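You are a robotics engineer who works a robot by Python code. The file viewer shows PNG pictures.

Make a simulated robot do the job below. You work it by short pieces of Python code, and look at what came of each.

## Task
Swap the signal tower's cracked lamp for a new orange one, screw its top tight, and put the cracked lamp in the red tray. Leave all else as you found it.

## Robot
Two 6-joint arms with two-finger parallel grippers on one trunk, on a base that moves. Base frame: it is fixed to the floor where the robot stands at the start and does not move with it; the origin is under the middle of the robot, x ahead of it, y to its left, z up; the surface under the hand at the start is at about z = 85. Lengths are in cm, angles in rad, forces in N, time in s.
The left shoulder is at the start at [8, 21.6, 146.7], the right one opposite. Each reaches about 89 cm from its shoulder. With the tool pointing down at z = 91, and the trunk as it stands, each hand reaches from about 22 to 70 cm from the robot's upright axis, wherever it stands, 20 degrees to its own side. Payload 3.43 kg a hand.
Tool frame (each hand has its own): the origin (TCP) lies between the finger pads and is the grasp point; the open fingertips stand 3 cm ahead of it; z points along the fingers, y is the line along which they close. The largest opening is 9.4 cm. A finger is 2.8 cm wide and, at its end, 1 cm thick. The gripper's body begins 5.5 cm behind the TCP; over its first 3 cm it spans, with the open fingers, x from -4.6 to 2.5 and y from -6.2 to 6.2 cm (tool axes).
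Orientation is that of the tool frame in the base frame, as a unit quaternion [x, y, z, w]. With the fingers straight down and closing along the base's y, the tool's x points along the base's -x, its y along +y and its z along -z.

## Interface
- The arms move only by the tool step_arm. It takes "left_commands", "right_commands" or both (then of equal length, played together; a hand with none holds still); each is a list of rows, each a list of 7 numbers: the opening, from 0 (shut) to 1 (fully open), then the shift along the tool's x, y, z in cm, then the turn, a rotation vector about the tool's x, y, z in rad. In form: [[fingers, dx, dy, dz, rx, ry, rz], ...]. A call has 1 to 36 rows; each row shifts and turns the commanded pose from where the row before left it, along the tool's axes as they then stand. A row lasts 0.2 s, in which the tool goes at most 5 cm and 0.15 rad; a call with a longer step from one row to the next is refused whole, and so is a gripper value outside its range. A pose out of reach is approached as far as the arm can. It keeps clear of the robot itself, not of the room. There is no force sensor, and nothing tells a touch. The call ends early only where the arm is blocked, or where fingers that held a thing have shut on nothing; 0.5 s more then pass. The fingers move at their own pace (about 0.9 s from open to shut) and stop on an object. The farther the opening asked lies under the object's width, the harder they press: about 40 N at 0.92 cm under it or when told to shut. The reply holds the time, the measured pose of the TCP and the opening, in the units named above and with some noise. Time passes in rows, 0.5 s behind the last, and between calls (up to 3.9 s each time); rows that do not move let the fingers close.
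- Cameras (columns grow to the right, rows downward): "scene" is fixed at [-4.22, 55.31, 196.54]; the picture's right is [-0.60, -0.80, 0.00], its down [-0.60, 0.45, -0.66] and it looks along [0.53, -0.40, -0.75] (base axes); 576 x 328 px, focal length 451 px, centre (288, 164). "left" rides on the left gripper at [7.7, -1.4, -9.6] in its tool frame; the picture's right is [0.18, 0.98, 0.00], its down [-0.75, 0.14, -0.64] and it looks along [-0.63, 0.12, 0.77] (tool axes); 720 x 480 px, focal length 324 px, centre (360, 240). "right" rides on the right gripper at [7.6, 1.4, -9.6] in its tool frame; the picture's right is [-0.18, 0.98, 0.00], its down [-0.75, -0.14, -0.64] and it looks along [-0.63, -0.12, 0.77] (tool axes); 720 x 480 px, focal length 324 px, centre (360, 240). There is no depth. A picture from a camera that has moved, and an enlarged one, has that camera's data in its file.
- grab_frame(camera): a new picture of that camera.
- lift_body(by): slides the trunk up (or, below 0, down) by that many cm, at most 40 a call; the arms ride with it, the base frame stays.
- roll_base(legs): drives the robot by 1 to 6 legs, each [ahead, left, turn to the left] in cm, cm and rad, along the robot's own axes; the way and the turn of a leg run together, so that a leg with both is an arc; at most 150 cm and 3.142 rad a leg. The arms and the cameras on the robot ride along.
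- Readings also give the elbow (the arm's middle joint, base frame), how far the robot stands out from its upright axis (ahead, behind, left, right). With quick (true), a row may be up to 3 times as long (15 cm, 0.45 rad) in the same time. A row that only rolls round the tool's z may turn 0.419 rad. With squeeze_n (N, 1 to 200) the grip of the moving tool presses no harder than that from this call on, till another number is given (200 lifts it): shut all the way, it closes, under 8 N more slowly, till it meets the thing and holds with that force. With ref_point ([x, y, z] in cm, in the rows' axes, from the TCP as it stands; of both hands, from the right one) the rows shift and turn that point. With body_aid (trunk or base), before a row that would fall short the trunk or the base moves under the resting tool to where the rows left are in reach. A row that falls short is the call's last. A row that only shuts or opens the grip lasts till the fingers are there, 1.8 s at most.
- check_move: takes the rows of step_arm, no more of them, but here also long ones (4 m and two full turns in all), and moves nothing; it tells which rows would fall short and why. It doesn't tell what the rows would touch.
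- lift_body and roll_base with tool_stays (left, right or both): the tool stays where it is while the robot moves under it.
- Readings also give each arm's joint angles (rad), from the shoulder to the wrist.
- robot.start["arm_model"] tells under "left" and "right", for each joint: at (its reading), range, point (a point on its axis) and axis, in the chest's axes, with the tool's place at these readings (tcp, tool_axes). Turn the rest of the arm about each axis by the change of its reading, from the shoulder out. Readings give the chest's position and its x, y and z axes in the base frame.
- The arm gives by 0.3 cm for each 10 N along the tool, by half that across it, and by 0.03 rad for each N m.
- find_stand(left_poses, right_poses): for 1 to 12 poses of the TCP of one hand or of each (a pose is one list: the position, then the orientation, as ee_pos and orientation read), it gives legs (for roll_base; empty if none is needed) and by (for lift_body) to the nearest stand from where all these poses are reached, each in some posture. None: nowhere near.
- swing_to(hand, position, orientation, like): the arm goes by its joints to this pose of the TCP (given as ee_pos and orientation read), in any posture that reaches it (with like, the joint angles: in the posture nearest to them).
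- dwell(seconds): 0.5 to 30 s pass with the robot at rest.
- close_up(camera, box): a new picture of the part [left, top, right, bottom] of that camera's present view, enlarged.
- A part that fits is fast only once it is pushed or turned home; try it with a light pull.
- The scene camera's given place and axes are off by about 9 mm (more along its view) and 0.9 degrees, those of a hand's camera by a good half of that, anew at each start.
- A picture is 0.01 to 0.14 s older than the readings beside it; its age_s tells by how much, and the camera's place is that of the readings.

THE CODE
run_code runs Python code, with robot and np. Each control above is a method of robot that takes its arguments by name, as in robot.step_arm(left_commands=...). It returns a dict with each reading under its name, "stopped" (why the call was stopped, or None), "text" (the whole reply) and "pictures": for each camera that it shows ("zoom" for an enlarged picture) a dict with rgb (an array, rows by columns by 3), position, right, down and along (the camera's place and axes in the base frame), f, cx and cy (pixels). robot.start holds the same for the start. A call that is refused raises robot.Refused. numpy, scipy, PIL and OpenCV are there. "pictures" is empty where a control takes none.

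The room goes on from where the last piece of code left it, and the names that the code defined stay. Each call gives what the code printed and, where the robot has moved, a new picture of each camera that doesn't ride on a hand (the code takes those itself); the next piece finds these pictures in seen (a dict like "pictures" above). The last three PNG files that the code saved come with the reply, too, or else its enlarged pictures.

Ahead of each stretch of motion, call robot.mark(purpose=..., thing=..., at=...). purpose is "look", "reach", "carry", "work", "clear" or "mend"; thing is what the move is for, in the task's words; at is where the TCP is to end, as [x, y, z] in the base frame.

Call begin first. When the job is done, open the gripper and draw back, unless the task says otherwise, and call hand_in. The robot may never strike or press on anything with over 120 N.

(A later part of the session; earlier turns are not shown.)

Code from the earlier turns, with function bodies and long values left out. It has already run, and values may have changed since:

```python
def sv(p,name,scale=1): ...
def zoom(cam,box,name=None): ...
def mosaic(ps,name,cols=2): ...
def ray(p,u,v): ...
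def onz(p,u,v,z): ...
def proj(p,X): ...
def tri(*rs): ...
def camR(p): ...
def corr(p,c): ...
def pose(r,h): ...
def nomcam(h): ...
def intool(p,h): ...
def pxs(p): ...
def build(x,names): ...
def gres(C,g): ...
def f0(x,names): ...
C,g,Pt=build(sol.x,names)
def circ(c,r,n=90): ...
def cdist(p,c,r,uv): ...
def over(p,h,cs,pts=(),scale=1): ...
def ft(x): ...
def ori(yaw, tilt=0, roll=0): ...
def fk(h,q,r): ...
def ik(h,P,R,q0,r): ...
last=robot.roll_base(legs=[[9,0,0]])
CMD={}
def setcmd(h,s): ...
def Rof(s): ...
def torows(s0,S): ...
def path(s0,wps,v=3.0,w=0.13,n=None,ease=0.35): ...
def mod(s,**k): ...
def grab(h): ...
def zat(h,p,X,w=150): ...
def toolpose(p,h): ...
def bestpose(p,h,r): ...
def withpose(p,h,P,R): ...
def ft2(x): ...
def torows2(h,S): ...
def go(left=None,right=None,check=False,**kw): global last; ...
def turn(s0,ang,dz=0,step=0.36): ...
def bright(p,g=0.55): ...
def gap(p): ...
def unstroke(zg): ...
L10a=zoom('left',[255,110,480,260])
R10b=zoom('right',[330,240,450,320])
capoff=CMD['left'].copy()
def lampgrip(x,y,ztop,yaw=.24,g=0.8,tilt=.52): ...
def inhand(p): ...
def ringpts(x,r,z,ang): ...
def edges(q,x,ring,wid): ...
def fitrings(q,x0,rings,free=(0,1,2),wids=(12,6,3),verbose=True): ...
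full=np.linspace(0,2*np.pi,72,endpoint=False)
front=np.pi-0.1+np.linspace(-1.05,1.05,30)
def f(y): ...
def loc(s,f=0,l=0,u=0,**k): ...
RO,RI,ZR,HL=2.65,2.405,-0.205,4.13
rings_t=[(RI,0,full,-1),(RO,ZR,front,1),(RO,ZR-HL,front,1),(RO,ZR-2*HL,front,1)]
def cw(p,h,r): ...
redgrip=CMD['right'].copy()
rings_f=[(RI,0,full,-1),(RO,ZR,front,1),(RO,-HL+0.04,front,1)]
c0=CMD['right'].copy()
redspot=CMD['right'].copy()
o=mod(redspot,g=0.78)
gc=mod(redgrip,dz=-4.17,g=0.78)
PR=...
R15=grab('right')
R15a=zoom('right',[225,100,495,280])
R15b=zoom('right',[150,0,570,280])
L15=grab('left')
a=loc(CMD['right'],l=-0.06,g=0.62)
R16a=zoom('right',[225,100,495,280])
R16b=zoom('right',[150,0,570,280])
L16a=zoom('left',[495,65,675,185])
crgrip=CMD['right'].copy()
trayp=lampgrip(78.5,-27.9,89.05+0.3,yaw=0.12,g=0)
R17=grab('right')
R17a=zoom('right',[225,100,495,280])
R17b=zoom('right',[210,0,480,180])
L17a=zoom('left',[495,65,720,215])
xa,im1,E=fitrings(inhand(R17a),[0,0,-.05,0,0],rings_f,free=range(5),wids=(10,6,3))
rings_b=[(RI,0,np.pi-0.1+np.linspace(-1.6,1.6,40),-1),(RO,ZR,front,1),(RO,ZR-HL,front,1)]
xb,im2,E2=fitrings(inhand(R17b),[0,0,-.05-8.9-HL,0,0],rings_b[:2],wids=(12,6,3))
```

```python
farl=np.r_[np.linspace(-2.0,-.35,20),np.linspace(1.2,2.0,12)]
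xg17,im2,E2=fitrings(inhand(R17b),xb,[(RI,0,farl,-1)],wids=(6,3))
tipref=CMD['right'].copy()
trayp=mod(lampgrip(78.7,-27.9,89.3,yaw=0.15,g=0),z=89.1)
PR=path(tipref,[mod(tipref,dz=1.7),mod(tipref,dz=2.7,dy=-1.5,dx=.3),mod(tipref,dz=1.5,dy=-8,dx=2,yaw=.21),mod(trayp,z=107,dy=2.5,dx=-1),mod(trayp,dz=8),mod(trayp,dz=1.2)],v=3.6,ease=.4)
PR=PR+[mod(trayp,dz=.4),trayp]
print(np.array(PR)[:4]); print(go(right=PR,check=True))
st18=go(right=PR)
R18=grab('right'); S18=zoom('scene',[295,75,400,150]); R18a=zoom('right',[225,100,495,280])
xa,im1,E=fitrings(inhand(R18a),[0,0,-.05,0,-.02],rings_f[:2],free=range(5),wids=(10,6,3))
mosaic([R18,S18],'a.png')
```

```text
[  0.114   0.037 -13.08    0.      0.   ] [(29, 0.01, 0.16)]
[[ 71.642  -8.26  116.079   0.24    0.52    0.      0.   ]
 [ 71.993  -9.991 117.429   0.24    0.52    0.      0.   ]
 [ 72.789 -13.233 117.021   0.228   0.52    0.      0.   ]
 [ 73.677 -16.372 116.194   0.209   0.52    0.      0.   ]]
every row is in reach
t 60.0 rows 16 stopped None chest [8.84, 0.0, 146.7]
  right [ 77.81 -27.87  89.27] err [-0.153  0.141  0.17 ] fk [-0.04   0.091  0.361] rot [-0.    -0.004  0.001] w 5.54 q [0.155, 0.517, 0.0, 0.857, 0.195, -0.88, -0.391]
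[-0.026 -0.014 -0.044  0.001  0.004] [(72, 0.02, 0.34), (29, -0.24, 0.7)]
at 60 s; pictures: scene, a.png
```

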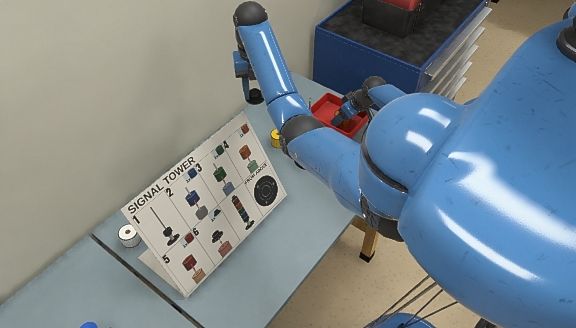

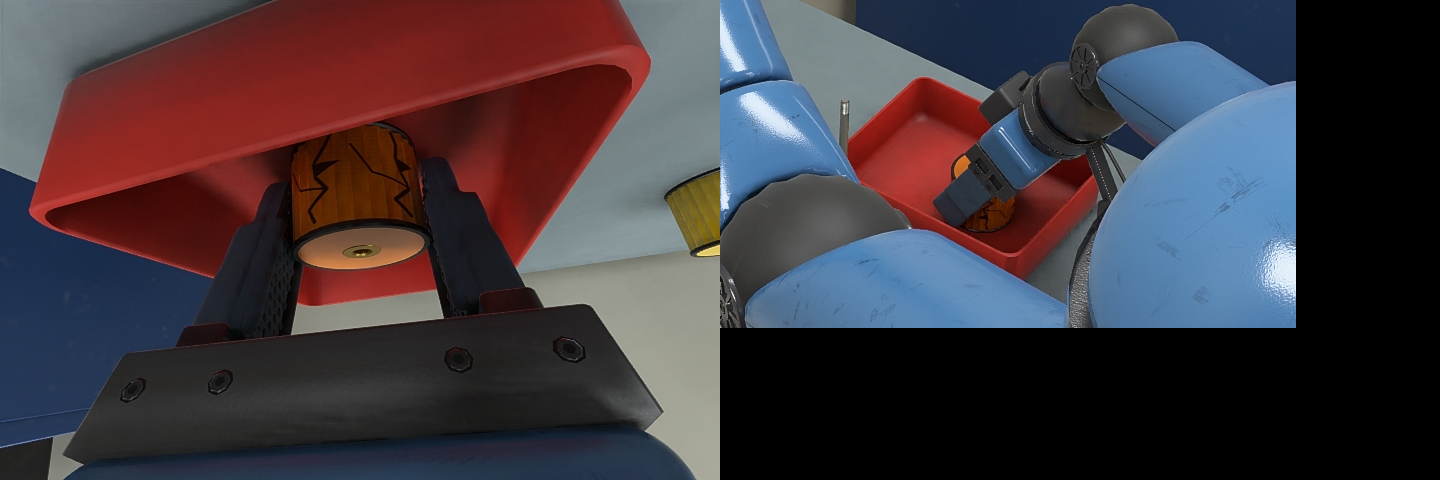

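```python
o=mod(CMD['right'],g=0.74)
robot.mark(purpose='clear',thing='cracked lamp',at=list(map(float,mod(o,dz=6)[:3])))
gn=mod(lampgrip(59.52,-13.0,89.07,yaw=0.22,g=0.8),dx=0.05,dy=-0.17,dz=-0.03)
PR=[o]+path(o,[mod(o,dz=4.6,dx=-.8),mod(o,x=73,y=-26.5,z=96.8,g=.8),mod(gn,x=64,y=-19.8,z=96.8,yaw=.19),mod(gn,dz=5.5,dx=.1,dy=-.4),mod(gn,dz=1.4)],v=3.4)
print(go(right=PR,check=True))
go(right=PR[:1])
robot.mark(purpose='reach',thing='new orange lamp',at=list(map(float,gn[:3])))
st19=go(right=PR[1:])
R19=grab('right'); R19a=zoom('right',[225,75,495,255]); S19=zoom('scene',[295,75,400,150])
xa,im1,E=fitrings(inhand(R19a),[0,0,-1.45,0,0],rings_f,wids=(20,10,4))
xa5,im1,E=fitrings(inhand(R19a),xa,rings_f,free=range(5),wids=(4,3))
mosaic([R19,im1,S19],'a.png')
```

```text
every row is in reach
t 60.8 rows 1 stopped None chest [8.98, 0.13, 146.67]
  right [ 77.79 -27.84  89.02] err [-0.173  0.171 -0.08 ] fk [ 0.019  0.335 -0.009] rot [0.006 0.004 0.001] w 6.93 q [0.155, 0.524, 0.0, 0.838, 0.201, -0.876, -0.394]
t 63.7 rows 12 stopped None chest [8.91, -0.06, 146.62]
  right [ 58.74 -13.2   90.2 ] err [-0.103  0.133 -0.042] fk [-0.055  0.043 -0.055] rot [ 0.004 -0.003  0.002] w 7.55 q [-0.185, -0.086, 0.0, 1.702, 0.023, -1.093, -0.04]
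[ 0.021  0.119 -1.302  0.     0.   ] [(72, 0.7, 0.39), (30, 0.94, 0.4), (30, -0.58, 0.41)]
[ 0.027  0.118 -1.308 -0.002  0.007] [(72, 0.01, 0.3), (30, 0.24, 0.46), (30, 0.0, 0.33)]
at 64 s; pictures: scene, a.png
```

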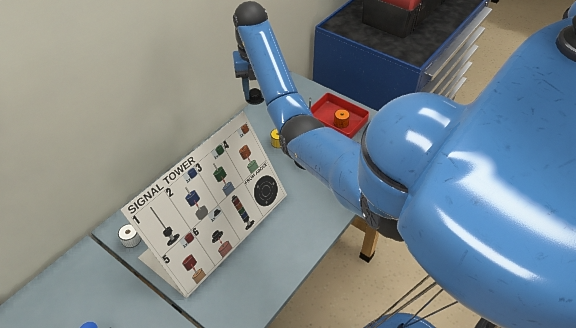

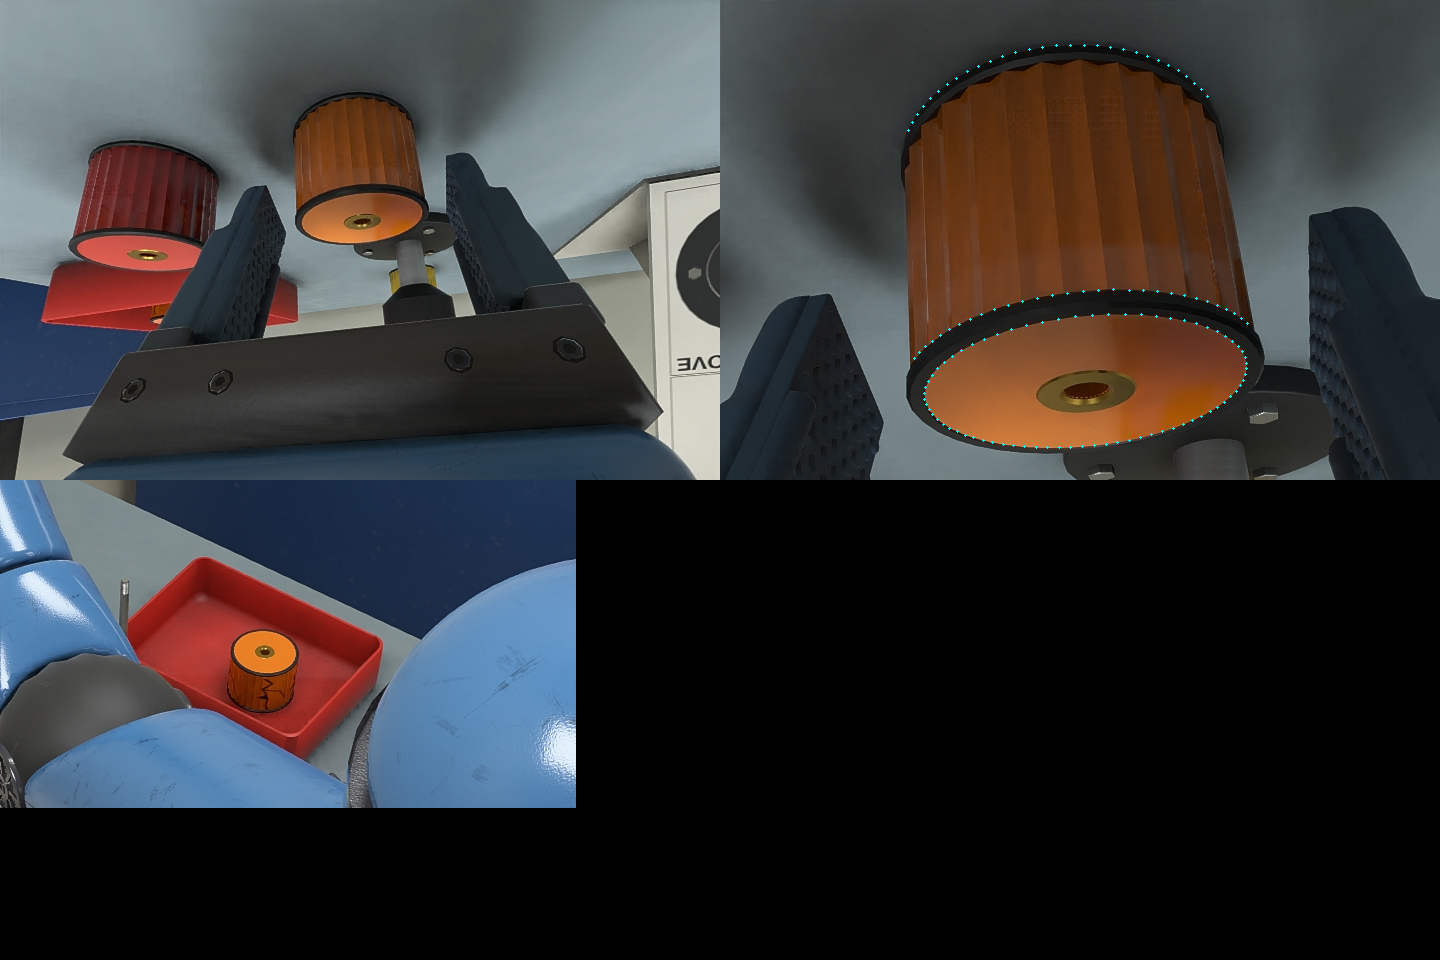

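```python
a=loc(CMD['right'],f=0.03,l=0.12,u=-1.25,g=0.64)
go(right=[mod(a,dz=.4,g=.72),a,mod(a,g=0)],squeeze_n=16)
R20a=zoom('right',[225,100,495,280])
xa,im0,E=fitrings(inhand(R20a),[0,0,-.05,0,0],rings_f,free=range(5),wids=(12,6,3))
assert 5.2<last['right_width']<5.8 and abs(xa[:3]).max()<0.4
c0=CMD['right'].copy(); hov=mod(tipref,dz=1.1)
robot.mark(purpose='carry',thing='new orange lamp',at=list(map(float,crgrip[:3])))
PR=path(c0,[mod(c0,dz=6,dx=.3),loc(hov,f=-9,l=-.9,u=-6),loc(hov,f=-4.6,l=-.1,u=.7),loc(hov,f=-1.5,u=1.3),hov],v=3.5)
print(np.array(PR)[-6:]); print(go(right=PR,check=True))
st21=go(right=PR)
def look(zlow):
    A=zoom('right',[225,100,495,280]); B=zoom('right',[210,0,480,180]); Lz=zoom('left',[495,65,720,215])
    xa,im1,E=fitrings(inhand(A),[0,0,-.05,0,0],rings_f,free=range(5),wids=(12,6,3))
    xg,im2,E2=fitrings(inhand(B),[0.1,0.03,zlow,0,0],[(RI,0,farl,-1)],wids=(12,6,3))
    bot=ringpts(xa,0,-HL,np.array([0.]))[0]; print('held bottom',bot,'lower lamp top',xg[:3],'diff',xg[:3]-bot)
    mosaic([im1,im2,Lz,L17a],'a.png'); return A,B,Lz,xa,xg,bot
V21=look(-13.08-1.1)
print('ref diff',xg17[:3]-ringpts(np.array([-0.053,-0.009,-0.041,0.001,-0.026]),0,-HL,np.array([0.]))[0])
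```

```text
t 65.9 rows 3 stopped None chest [8.86, -0.06, 146.63]
  right [ 58.94 -13.01  88.93] err [ 0.094  0.199 -0.062] fk [0.042 0.219 0.07 ] rot [ 0.002 -0.005  0.002] w 5.37 q [-0.194, -0.079, 0.0, 1.658, 0.017, -1.054, -0.031]
[-0.078 -0.007 -0.16  -0.002  0.007] [(72, -0.0, 0.33), (27, -0.26, 0.69), (29, 0.04, 0.28)]
[[ 62.887 -11.381 109.258   0.24    0.52    0.      0.   ]
 [ 64.153 -10.764 112.389   0.24    0.52    0.      0.   ]
 [ 65.766 -10.013 115.316   0.24    0.52    0.      0.   ]
 [ 68.535  -9.048 116.921   0.24    0.52    0.      0.   ]
 [ 70.912  -8.433 116.767   0.24    0.52    0.      0.   ]
 [ 71.642  -8.26  115.832   0.24    0.52    0.      0.   ]]
every row is in reach
t 68.7 rows 12 stopped None chest [8.89, -0.08, 146.62]
  right [ 71.78  -8.13 115.83] err [ 0.138  0.13  -0.002] fk [0.046 0.046 0.037] rot [0.003 0.003 0.002] w 5.37 q [-0.237, 0.468, 0.0, 1.806, 0.005, -1.756, 0.0]
[-0.072 -0.009 -0.163 -0.002  0.007] [(72, 0.01, 0.39), (27, -0.25, 0.74), (30, -0.02, 0.24)]
[  0.117  -0.004 -14.171   0.      0.   ] [(24, -0.0, 0.12)]
held bottom [-0.101 -0.016 -4.292] lower lamp top [  0.116  -0.003 -14.171] diff [ 0.217  0.013 -9.879]
ref diff [ 0.06   0.042 -8.911]
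at 69 s; pictures: scene, a.png
```

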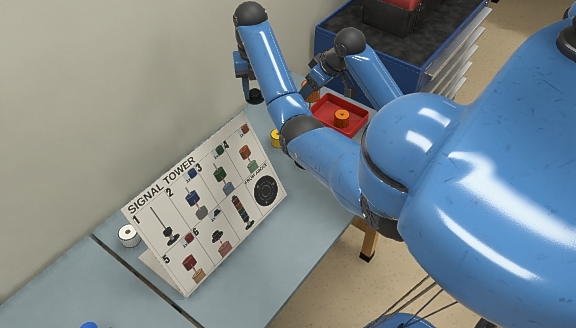

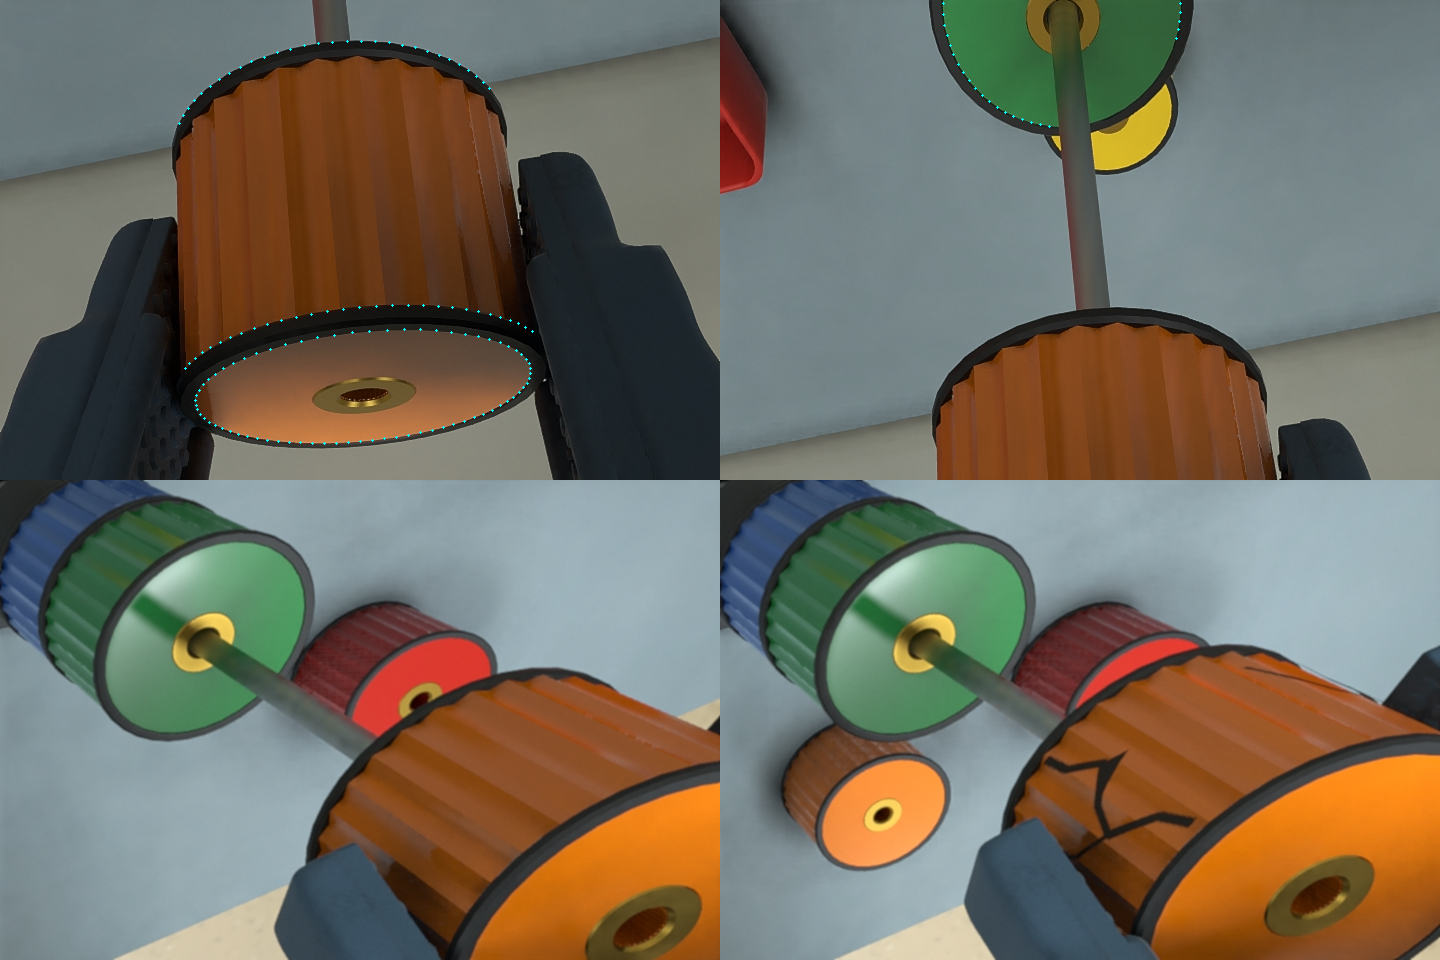

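```python
a=loc(CMD['right'],f=0.16,l=-0.02,u=-0.15)
st22=go(right=[a,mod(a,dz=-.35),mod(a,dz=-.9),mod(a,dz=-1.5)])
V22=look(-14.17+1.65)
```

```text
t 69.6 rows 4 stopped None chest [8.91, -0.07, 146.63]
  right [ 71.8   -8.04 114.41] err [-0.002  0.201  0.228] fk [0.036 0.188 0.166] rot [0.004 0.002 0.003] w 5.37 q [-0.239, 0.449, 0.0, 1.782, 0.005, -1.712, 0.0]
[-0.072 -0.009 -0.162 -0.002  0.008] [(72, 0.03, 0.33), (28, -0.26, 0.76), (30, -0.01, 0.24)]
[ -0.106  -0.038 -12.71    0.      0.   ] [(29, 0.0, 0.16)]
held bottom [-0.104 -0.015 -4.292] lower lamp top [ -0.106  -0.038 -12.71 ] diff [-0.002 -0.023 -8.419]
at 70 s; pictures: scene, a.png
```

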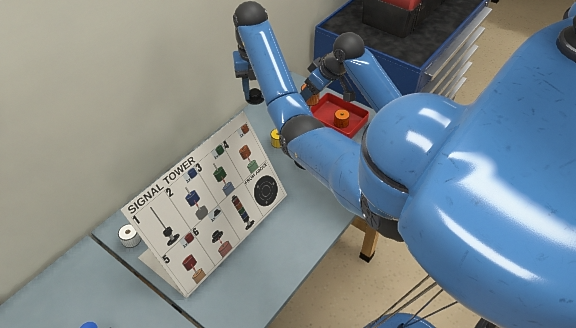

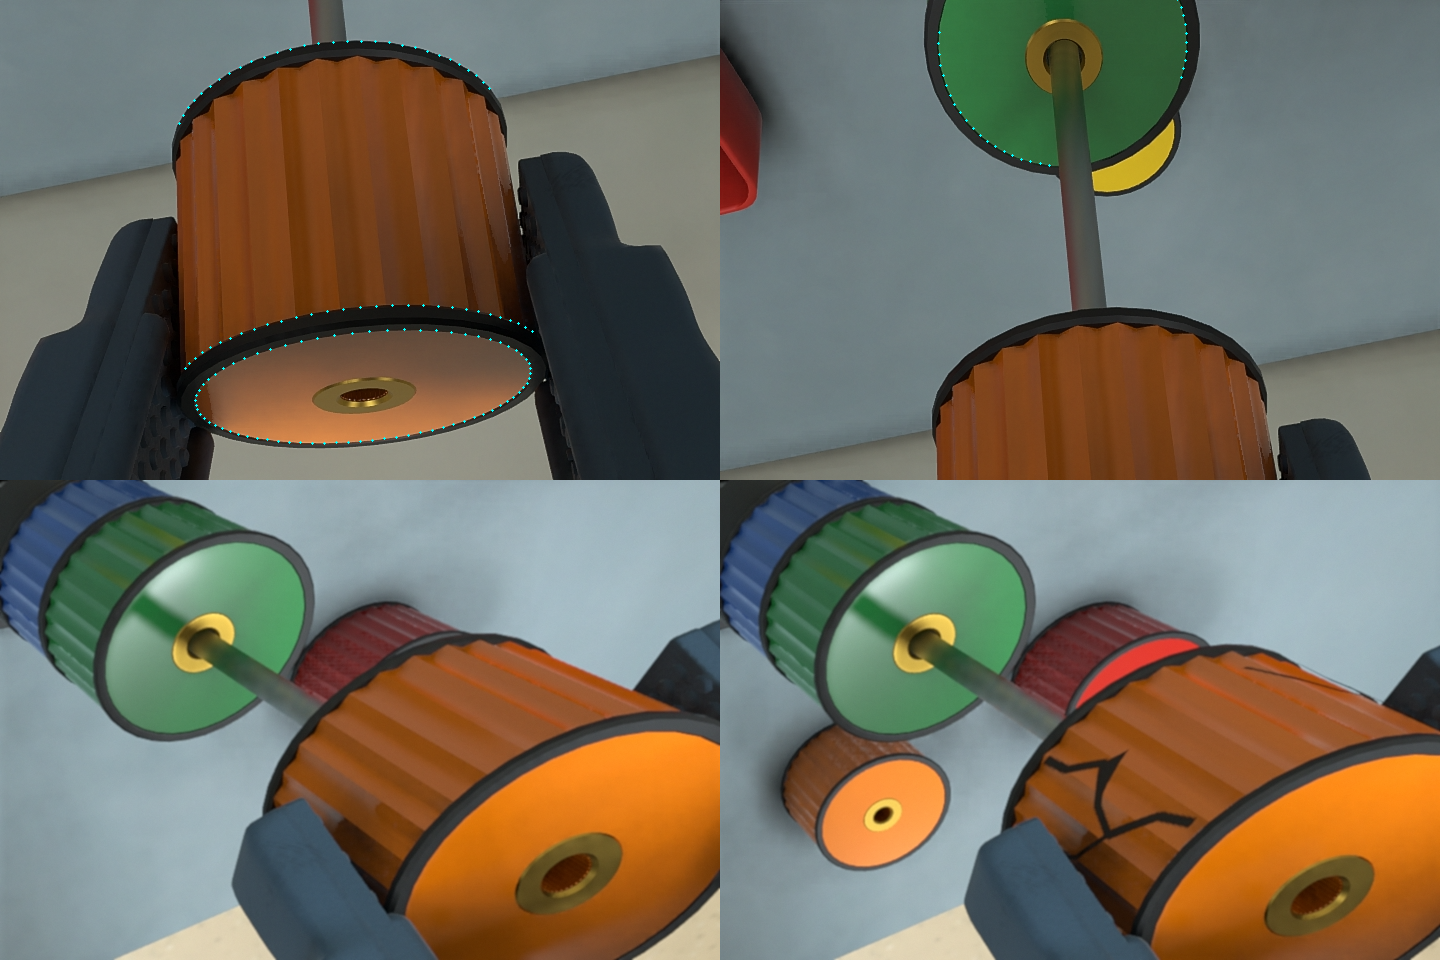

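```python
c0=CMD['right'].copy()
st23=go(right=path(c0,[mod(loc(c0,f=-.05,l=-.03),z=105.83)],v=1.5,ease=.3))
A=zoom('right',[225,100,495,280]); B=zoom('right',[150,0,570,280]); Lz=zoom('left',[495,65,675,185])
xa,im1,E=fitrings(inhand(A),[-.07,0,-.16,0,0],rings_t[:2],free=(0,1,2,3),wids=(10,6,3))
xb,im2,E2=fitrings(inhand(B),[-.07,0,-.16,0,0],rings_t[2:],free=(0,1,2),wids=(8,4,3))
mosaic([A,Lz],'a.png')
```

```text
t 71.7 rows 8 stopped None chest [8.89, -0.06, 146.63]
  right [ 71.67  -8.11 105.88] err [-0.091  0.172  0.05 ] fk [-0.018  0.1    0.091] rot [0.003 0.001 0.002] w 5.36 q [-0.237, 0.349, 0.0, 1.651, 0.005, -1.48, -0.002]
[ 0.014 -0.019 -0.191 -0.002  0.   ] [(69, 0.29, 0.93), (29, 0.03, 0.43)]
[-0.176  0.039 -0.037  0.     0.   ] [(30, -0.0, 0.54), (30, -0.03, 0.28)]
at 72 s; pictures: scene, a.png
```

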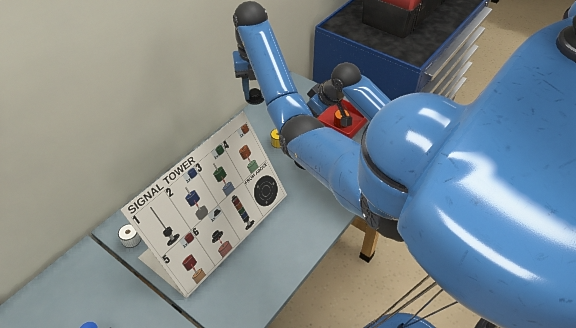

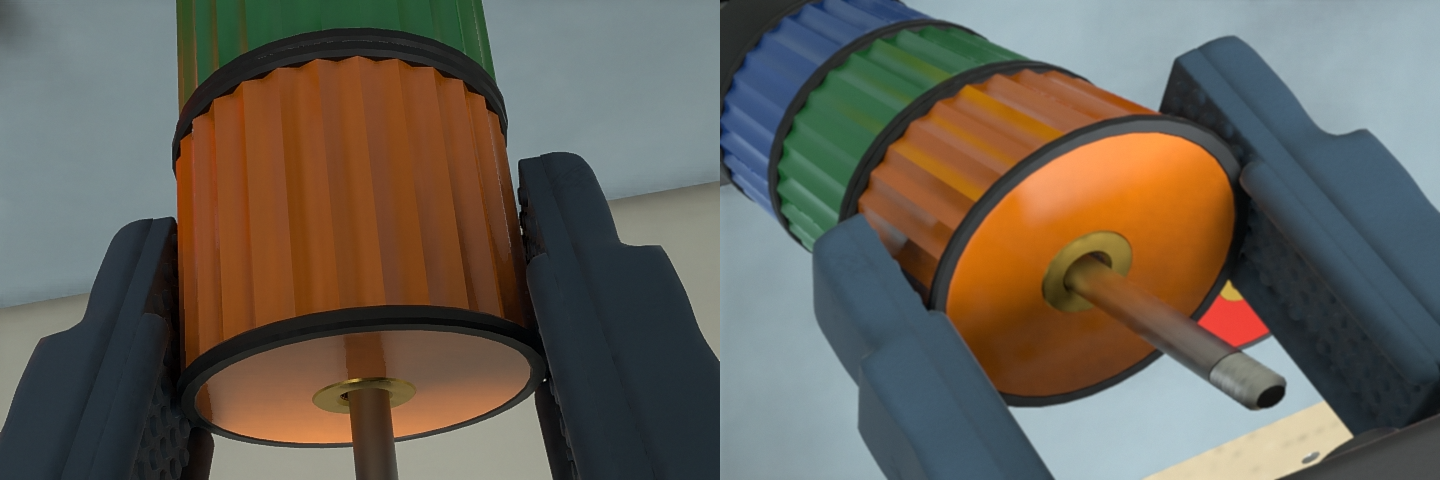

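```python
o=mod(CMD['right'],g=0.78)
robot.mark(purpose='clear',thing='new orange lamp',at=list(map(float,loc(o,f=-6,u=1.4)[:3])))
gr2=mod(redspot,g=0.78,dy=0.02)
PR=path(o,[loc(o,f=-2.5,u=.9),loc(o,f=-6,u=1.2,l=-.4),mod(o,x=62.3,y=-17,z=102.5,yaw=.16),mod(gr2,dz=6,dy=.3),mod(gr2,dz=1.3)],v=3.6)
print(go(right=[o]+PR,check=True))
go(right=[o])
robot.mark(purpose='reach',thing='red lamp',at=list(map(float,gr2[:3])))
st24=go(right=PR)
R24=grab('right'); R24a=zoom('right',[225,75,495,255]); Lz=zoom('left',[495,65,675,185])
xa,im1,E=fitrings(inhand(R24a),[0,0,-1.35,0,0],rings_f,wids=(20,10,4))
xa5,im1,E=fitrings(inhand(R24a),xa,rings_f,free=range(5),wids=(4,3))
mosaic([R24,im1,Lz],'a.png')
```

```text
every row is in reach
t 72.6 rows 1 stopped None chest [8.93, -0.08, 146.62]
  right [ 71.59  -8.13 105.75] err [-0.171  0.152 -0.08 ] fk [-0.045  0.007 -0.078] rot [0.003 0.001 0.002] w 7.34 q [-0.236, 0.346, 0.0, 1.651, 0.005, -1.477, -0.003]
t 75.1 rows 11 stopped None chest [8.91, -0.07, 146.62]
  right [ 61.35 -23.18  90.1 ] err [ 0.094  0.345 -0.157] fk [ 0.115  0.137 -0.143] rot [0.002 0.006 0.002] w 7.34 q [0.072, -0.03, 0.0, 1.644, 0.075, -1.105, -0.148]
[-0.099  0.827 -1.203  0.     0.   ] [(72, -0.51, 0.47), (29, -0.33, 0.7), (30, 0.32, 0.36)]
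[-0.11   0.829 -1.195 -0.003 -0.004] [(72, 0.03, 0.27), (29, 0.27, 0.59), (30, -0.22, 0.27)]
at 75 s; pictures: scene, a.png
```

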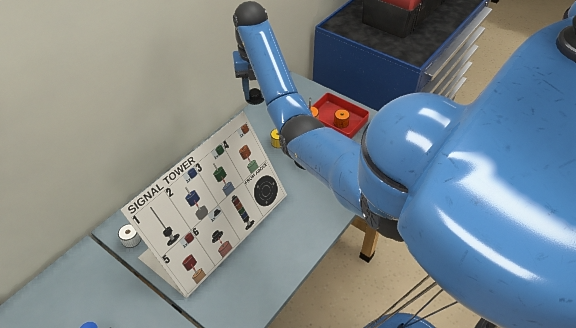

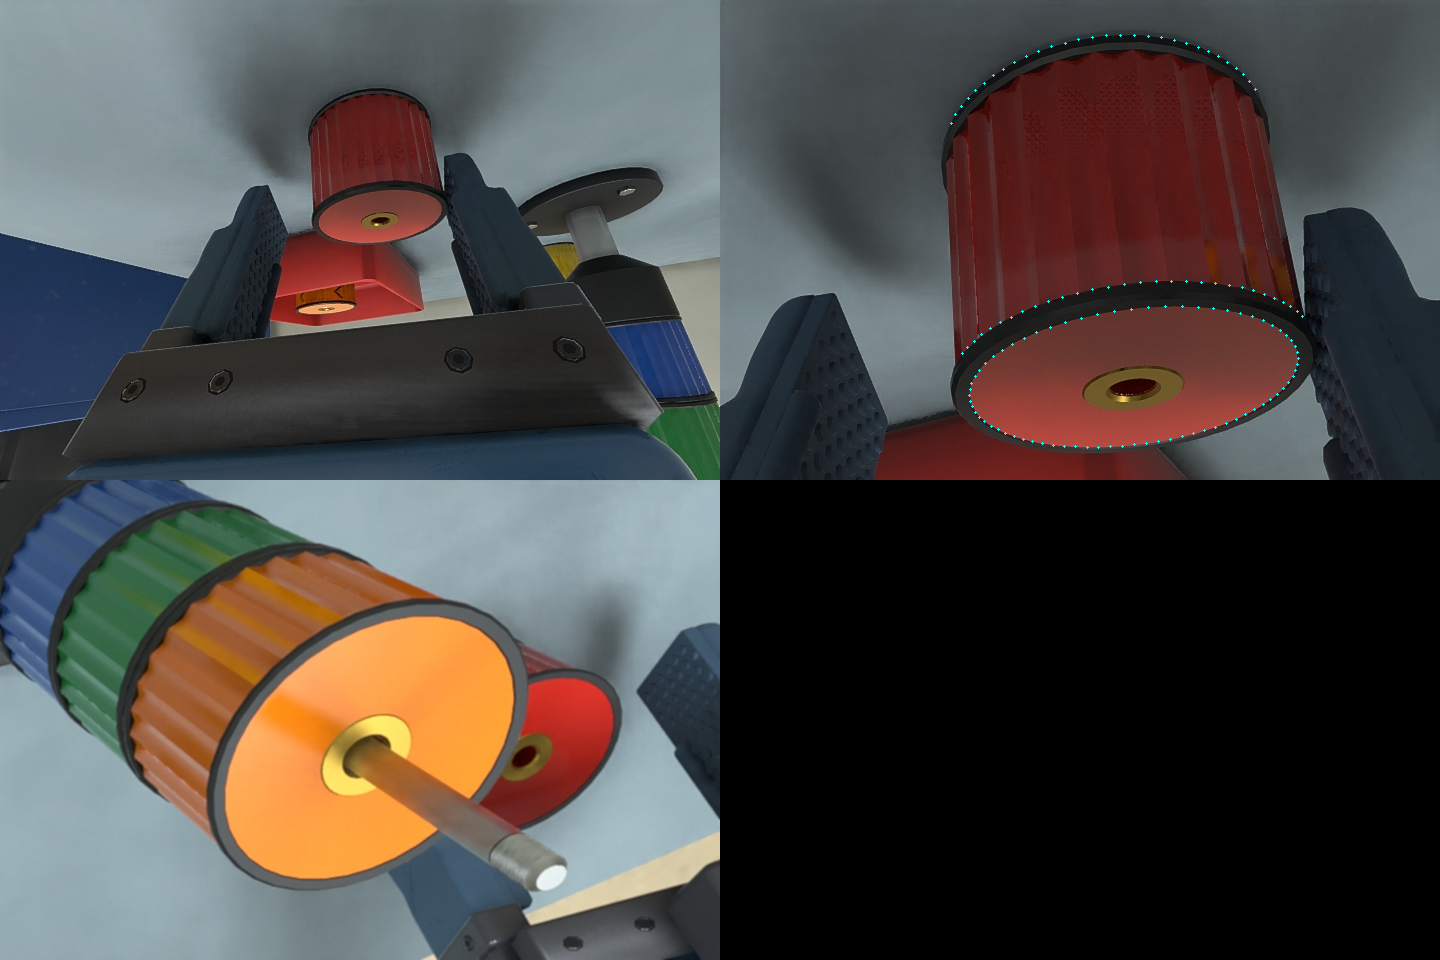

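```python
c0=CMD['right'].copy()
a=loc(c0,f=-0.08,l=0.83,u=-1.2,g=0.66)
go(right=[loc(c0,f=-.05,l=.55,u=-.7,g=.76),a,mod(a,g=0)],squeeze_n=16)
R25a=zoom('right',[225,100,495,280])
xa,im0,E=fitrings(inhand(R25a),[0,0,-.05,0,0],rings_f,free=range(5),wids=(12,6,3))
assert 5.2<last['right_width']<5.8 and abs(xa[:3]).max()<0.4
bot=ringpts(xa,0,-HL,np.array([0.]))[0]
c0=CMD['right'].copy(); hov=loc(tipref,f=0.04-bot[0],l=-0.04-bot[1],u=1.1+(-4.29-bot[2]))
robot.mark(purpose='carry',thing='red lamp',at=list(map(float,redgrip[:3])))
PR=path(c0,[mod(c0,dz=6,dx=.2,dy=.6),mod(hov,x=63.8,y=-16.5,z=108.5,yaw=.17),loc(hov,f=-4,l=-2.2,u=.8),loc(hov,f=-1.3,l=-.5,u=1.3),hov],v=3.5)
print(np.array(PR)[-6:]); print(go(right=PR,check=True))
st26=go(right=PR)
ringsO=[(RI,0,np.pi-0.1+np.linspace(-1.9,1.9,44),-1),(RO,ZR,front,1)]
def look2(zlow):
    A=zoom('right',[225,100,495,280]); B=zoom('right',[210,0,480,180]); Lz=zoom('left',[495,65,720,215])
    xa,im1,E=fitrings(inhand(A),[0,0,-.05,0,0],rings_f,free=range(5),wids=(12,6,3))
    xg,im2,E2=fitrings(inhand(B),[0.0,0.0,zlow,0,0],ringsO,wids=(12,6,3))
    bot=ringpts(xa,0,-HL,np.array([0.]))[0]; print('held bottom',bot,'lower lamp top',xg[:3],'diff',xg[:3]-bot)
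    mosaic([im1,im2,Lz,L17a],'a.png'); return A,B,Lz,xa,xg,bot
V26=look2(bot[2]-9.88+HL)
```

```text
t 76.7 rows 3 stopped None chest [8.91, -0.06, 146.62]
  right [ 61.06 -22.39  89.15] err [-0.066  0.311  0.093] fk [0.155 0.284 0.071] rot [ 0.002 -0.001  0.003] w 5.37 q [0.045, -0.035, 0.0, 1.616, 0.063, -1.063, -0.122]
[-0.096 -0.016 -0.195  0.003  0.002] [(72, 0.03, 0.4), (27, -0.28, 0.8), (30, 0.01, 0.29)]
[[ 64.553 -15.429 110.734   0.19    0.52    0.      0.   ]
 [ 65.765 -14.083 113.501   0.215   0.52    0.      0.   ]
 [ 67.363 -12.458 115.883   0.236   0.52    0.      0.   ]
 [ 69.462 -10.211 117.      0.24    0.52    0.      0.   ]
 [ 71.202  -8.629 116.792   0.24    0.52    0.      0.   ]
 [ 71.788  -8.259 115.867   0.24    0.52    0.      0.   ]]
every row is in reach
t 79.7 rows 13 stopped None chest [8.91, -0.11, 146.62]
  right [ 71.78  -8.15 115.95] err [-0.008  0.109  0.083] fk [0.106 0.042 0.04 ] rot [0.008 0.004 0.005] w 5.37 q [-0.234, 0.473, 0.0, 1.799, 0.012, -1.754, -0.002]
[-0.093 -0.017 -0.196  0.002  0.002] [(72, 0.05, 0.48), (26, -0.39, 0.86), (30, 0.01, 0.29)]
[ -0.177   0.022 -10.08    0.      0.   ] [(44, -0.01, 0.32), (21, -0.03, 0.37)]
held bottom [-0.099 -0.008 -4.326] lower lamp top [ -0.177   0.022 -10.08 ] diff [-0.078  0.03  -5.754]
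at 80 s; pictures: scene, a.png
```

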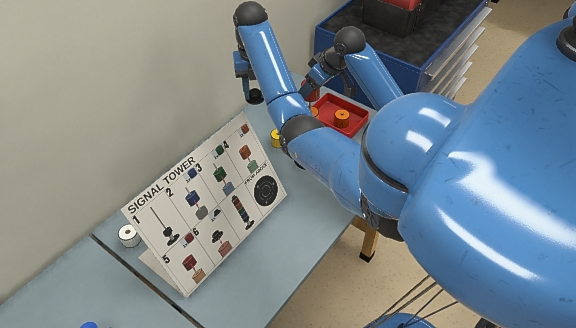

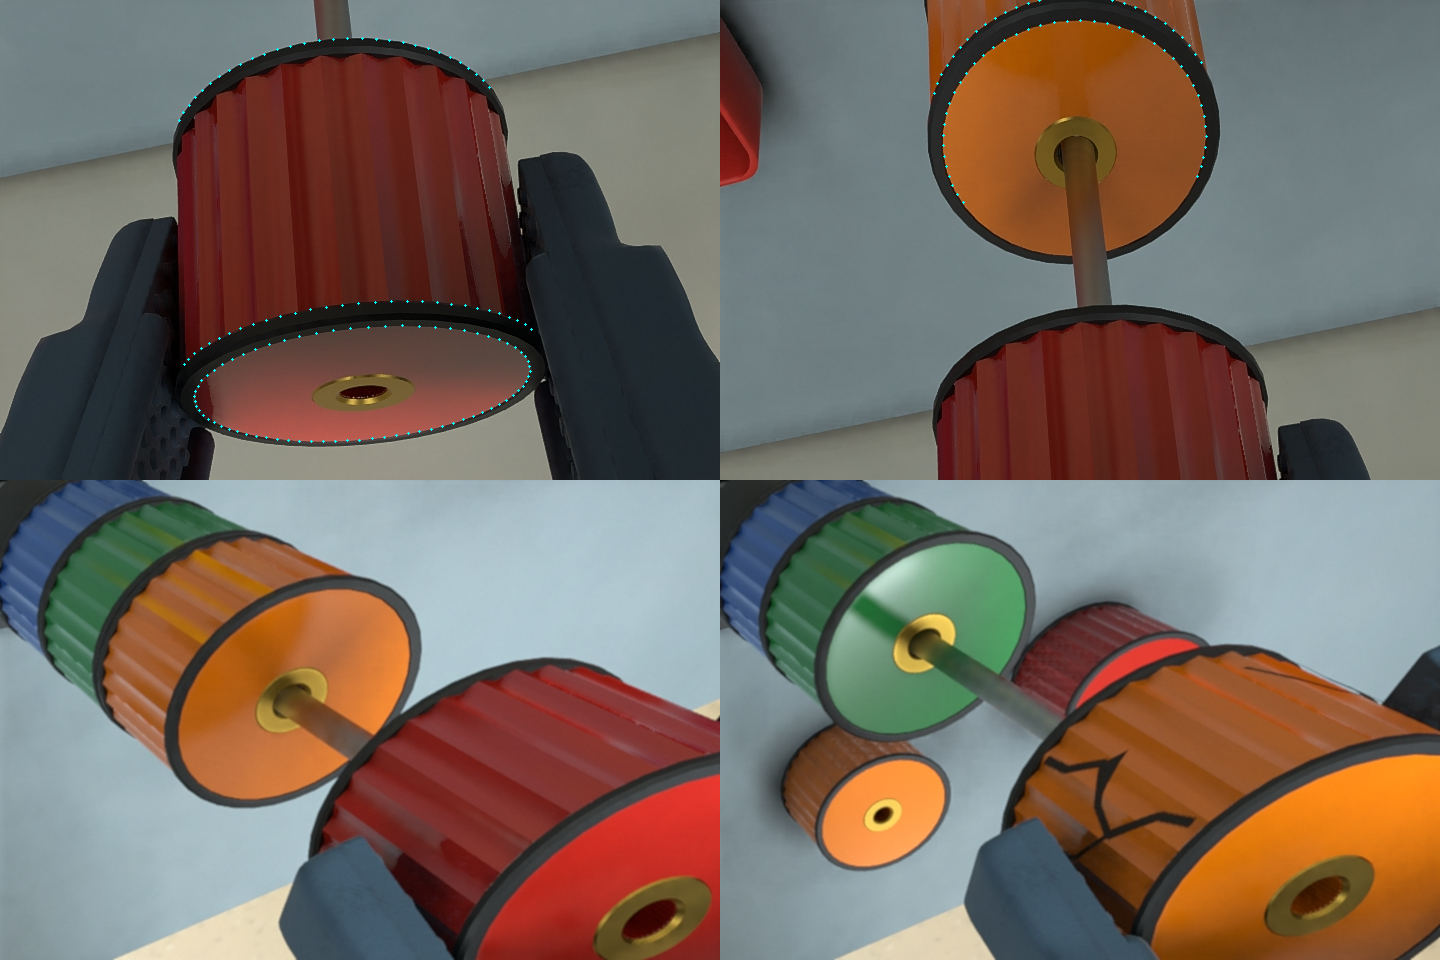

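```python
a=loc(CMD['right'],f=-0.09,l=0.03,u=-0.15)
st27=go(right=[a,mod(a,dz=-.35),mod(a,dz=-.9),mod(a,dz=-1.5)])
V27=look2(-10.08+1.5)
d=V27[4][:3]-V27[5]
if d[2]>-4.6 and abs(V27[3][2]+0.196)<0.08:
    c0=CMD['right'].copy()
    st28=go(right=path(c0,[mod(c0,z=105.83+HL+0.04)],v=1.4,ease=.4))
    A=zoom('right',[225,100,495,280]); Lz=zoom('left',[495,65,720,215]); mosaic([A,Lz],'b.png')
```

```text
t 80.8 rows 4 stopped None chest [8.79, 0.13, 146.69]
  right [ 71.77  -8.1  114.37] err [0.076 0.151 0.153] fk [0.053 0.259 0.251] rot [ 0.008 -0.001  0.005] w 5.37 q [-0.234, 0.447, 0.0, 1.785, 0.012, -1.71, -0.003]
[-0.093 -0.017 -0.196  0.003  0.002] [(72, 0.05, 0.49), (26, -0.44, 0.77), (29, -0.03, 0.61)]
[-0.141 -0.004 -8.565  0.     0.   ] [(44, -0.02, 0.38), (30, 0.23, 0.44)]
held bottom [-0.099 -0.007 -4.326] lower lamp top [-0.141 -0.004 -8.565] diff [-0.042  0.003 -4.239]
t 82.3 rows 5 stopped None chest [8.81, 0.16, 146.69]
  right [ 71.65  -8.03 110.2 ] err [-0.044  0.221  0.2  ] fk [0.002 0.301 0.292] rot [0.002 0.002 0.004] w 5.37 q [-0.237, 0.394, 0.0, 1.726, 0.005, -1.602, -0.003]
at 82 s; pictures: scene, a.png, b.png
```

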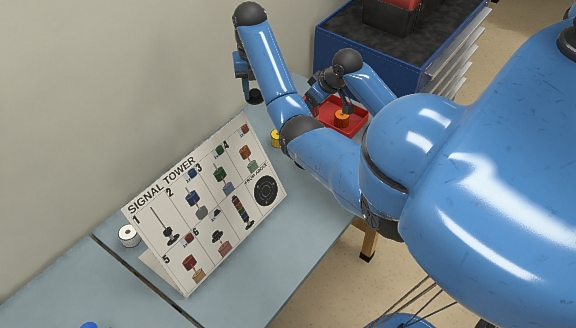

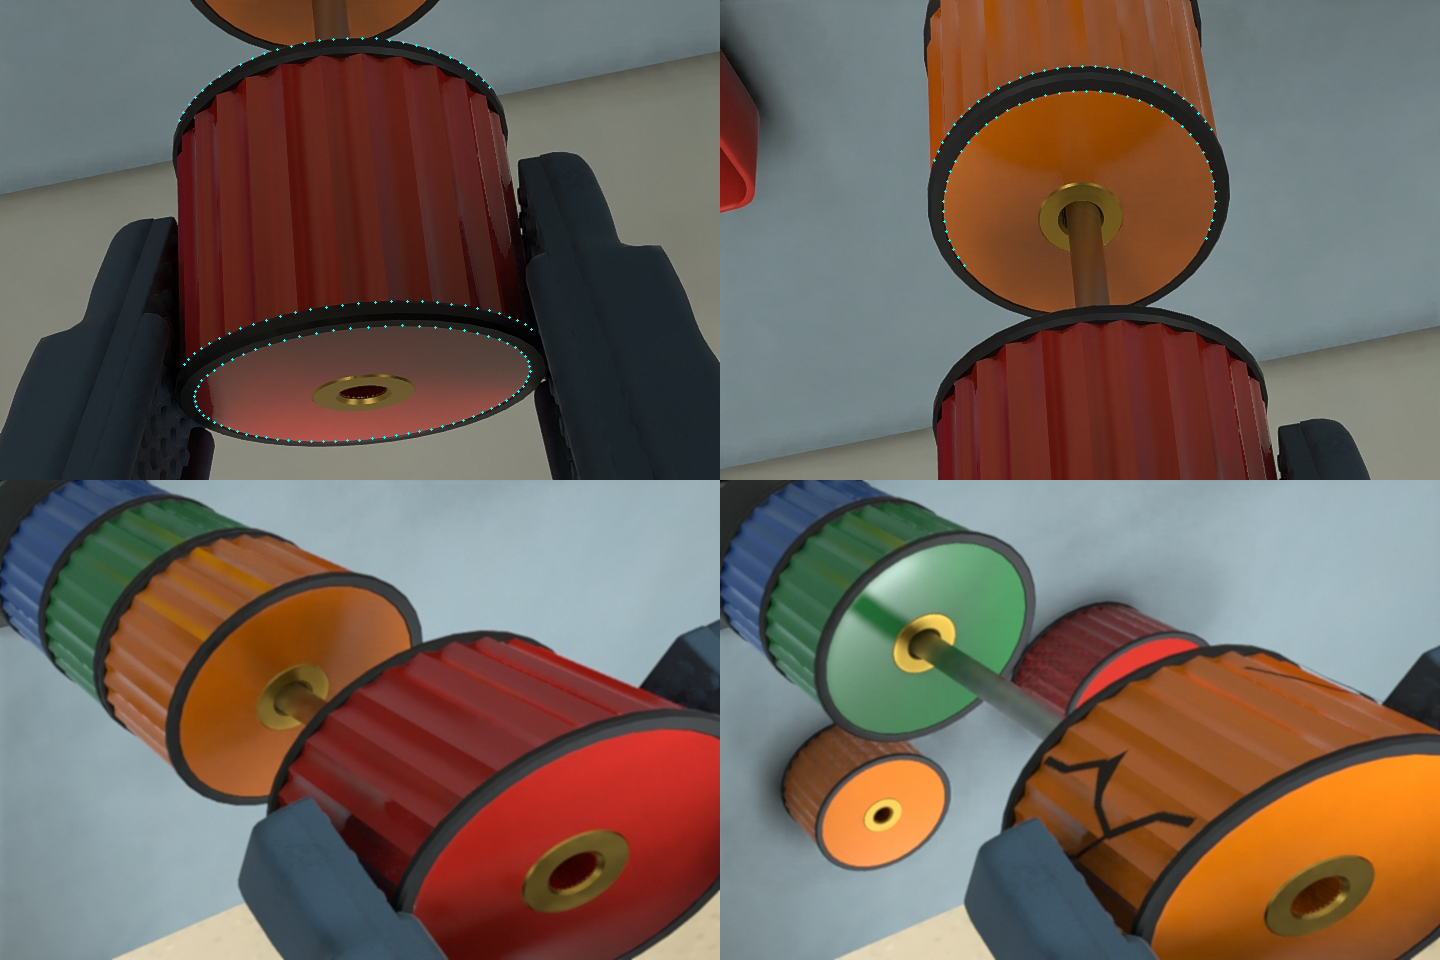

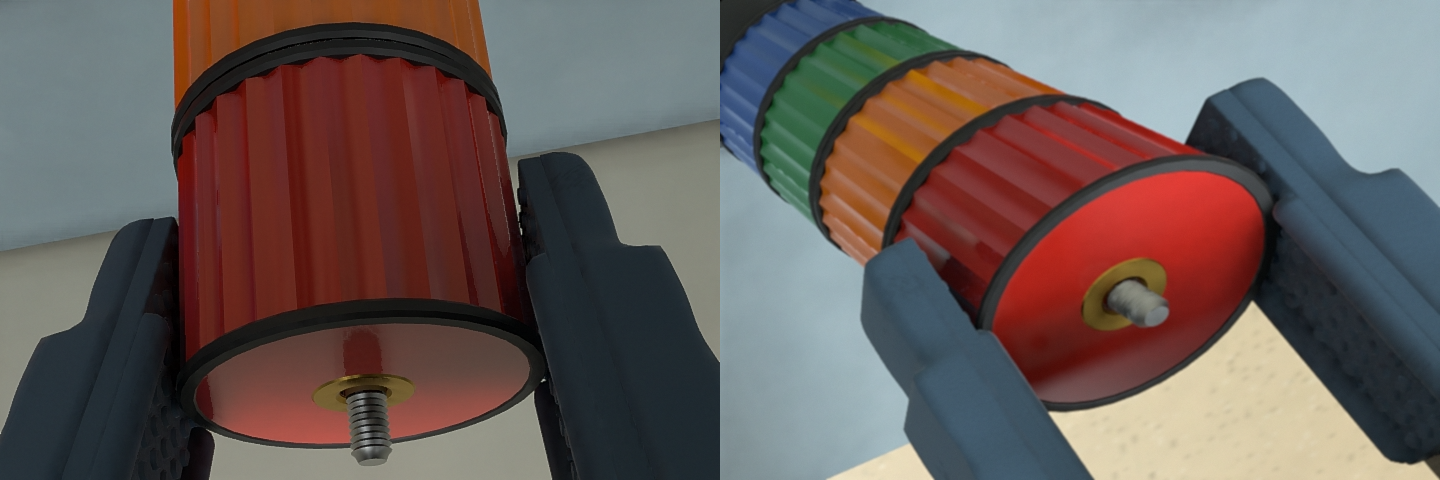

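```python
o=mod(CMD['right'],g=0.78); sb=np.array([57.3,-11.85,113.05,.24,.52,0,.9])
robot.mark(purpose='clear',thing='red lamp',at=list(map(float,sb[:3])))
go(right=[o])
PR=path(o,[loc(o,f=-4,u=1.5,g=.85),sb],v=3)
hovc=mod(capoff,dz=1.35)
PL=path(CMD['left'],[mod(capoff,x=74.8,y=-2.5,z=118.5,yaw=-.40,tilt=0.02),mod(capoff,dz=2.6,dy=.5,dx=.25),hovc],v=2.1,ease=.3)
print(len(PR),len(PL),go(PL,PR,check=True))
robot.mark(purpose='carry',thing="signal tower's top",at=list(map(float,capoff[:3])))
st29=go(PL,PR,squeeze_n=40)
L29a=zoom('left',[255,110,480,260]); L29b=zoom('left',[255,80,480,230]); R29b=zoom('right',[330,240,450,320]); R29=grab('right'); L29=grab('left')
mosaic([bright(L29a),bright(R29b),bright(L10a),bright(R10b)],'a.png')
```

```text
t 83.2 rows 1 stopped None chest [8.86, -0.01, 146.56]
  right [ 71.64  -8.21 109.89] err [-0.054  0.041 -0.11 ] fk [ 0.02   0.196 -0.081] rot [0.001 0.001 0.004] w 7.33 q [-0.239, 0.391, 0.0, 1.723, 0.003, -1.595, -0.003]
7 10 every row is in reach
t 85.5 rows 10 stopped None chest [8.86, 0.02, 146.56]
  left [ 72.18  -7.85 116.08] err [-0.1   0.05  0.16] fk [-0.093  0.061  0.061] rot [-0.007  0.005  0.003] w 3.25 q [-0.487, 0.956, 0.0, 0.977, 0.009, -1.934, 2.892]
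  right [ 57.08 -11.72 112.91] err [-0.22  0.13 -0.14] fk [-0.126  0.173 -0.104] rot [ 0.002 -0.002  0.004] w 8.54 q [-0.236, 0.073, 0.0, 2.29, 0.005, -1.84, -0.003]
at 85 s; pictures: scene, a.png
```

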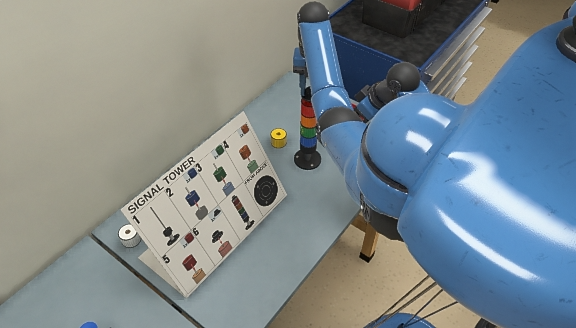

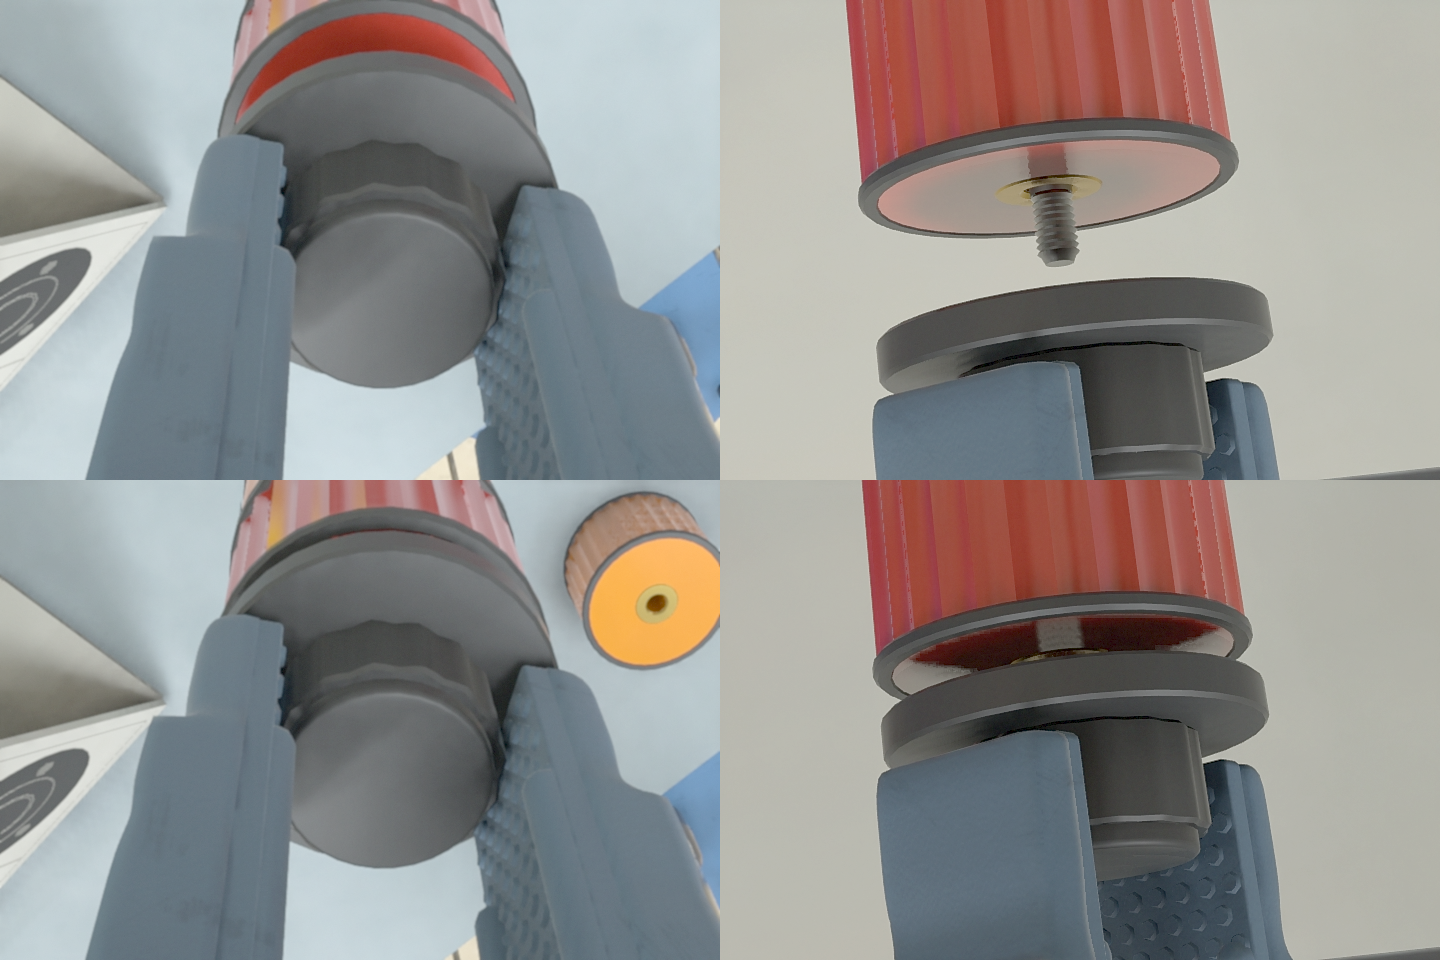

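```python
RL=ori(0,0)
def inleft(p): return corr(withpose(p,'left',np.zeros(3),RL),C['left'])
frl=np.pi+0.18+np.linspace(-1.1,1.1,36)
xl,im1,E=fitrings(inleft(L29b),[0,0,-5.8,0,0],[(RI,0,frl,-1),(RO,ZR,frl,1)],wids=(14,6,3))
for z in (-5.75,-5.85): xl2,im1,E=fitrings(inleft(L29b),np.r_[xl[:2],z,0,0],[(RI,0,frl,-1),(RO,ZR,frl,1)],free=(0,1),wids=(8,4,3))
frc=np.pi+0.18+np.linspace(-.7,.7,24)
for z in (-3.85,-3.95): xc,im2,E=fitrings(inleft(L29b),[0,0,z,0,0],[(RO,0,frc,1)],free=(0,1),wids=(8,4,3))
mosaic([im1,im2],'a.png')
q=inhand(R29b)
xr_,im3,E=fitrings(q,[14.9,0,-3.1,0,0],[(RI,0,full,-1),(RO,ZR,front,1)],wids=(20,8,3))
xcap,im4,E=fitrings(q,xr_+[0,0.1,1.9,0,0],[(RO,0,np.pi+np.linspace(-1.5,1.4,50),1)],wids=(12,6,3))
mosaic([im3,im4],'b.png')
o_,d_=ray(q,339,262); print('tip',o_+d_*(xr_[0]-o_[0])/d_[0])
```

```text
[ 0.025 -0.003 -5.887  0.     0.   ] [(36, 0.27, 0.28), (36, -0.25, 0.25)]
[-0.015 -0.016 -5.75   0.     0.   ] [(36, 0.27, 0.48), (36, -0.23, 0.35)]
[ 0.014 -0.006 -5.85   0.     0.   ] [(36, 0.26, 0.32), (36, -0.24, 0.24)]
[ 0.089  0.008 -3.85   0.     0.   ] [(24, -0.02, 0.25)]
[ 0.123  0.021 -3.95   0.     0.   ] [(24, 0.02, 0.31)]
[14.825  0.008 -3.005  0.     0.   ] [(71, 0.19, 0.56), (30, -0.47, 0.53)]
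[14.986  0.123 -1.126  0.     0.   ] [(50, 0.04, 0.72)]
tip [14.825  0.034 -1.963]
at 85 s; pictures: a.png, b.png
```

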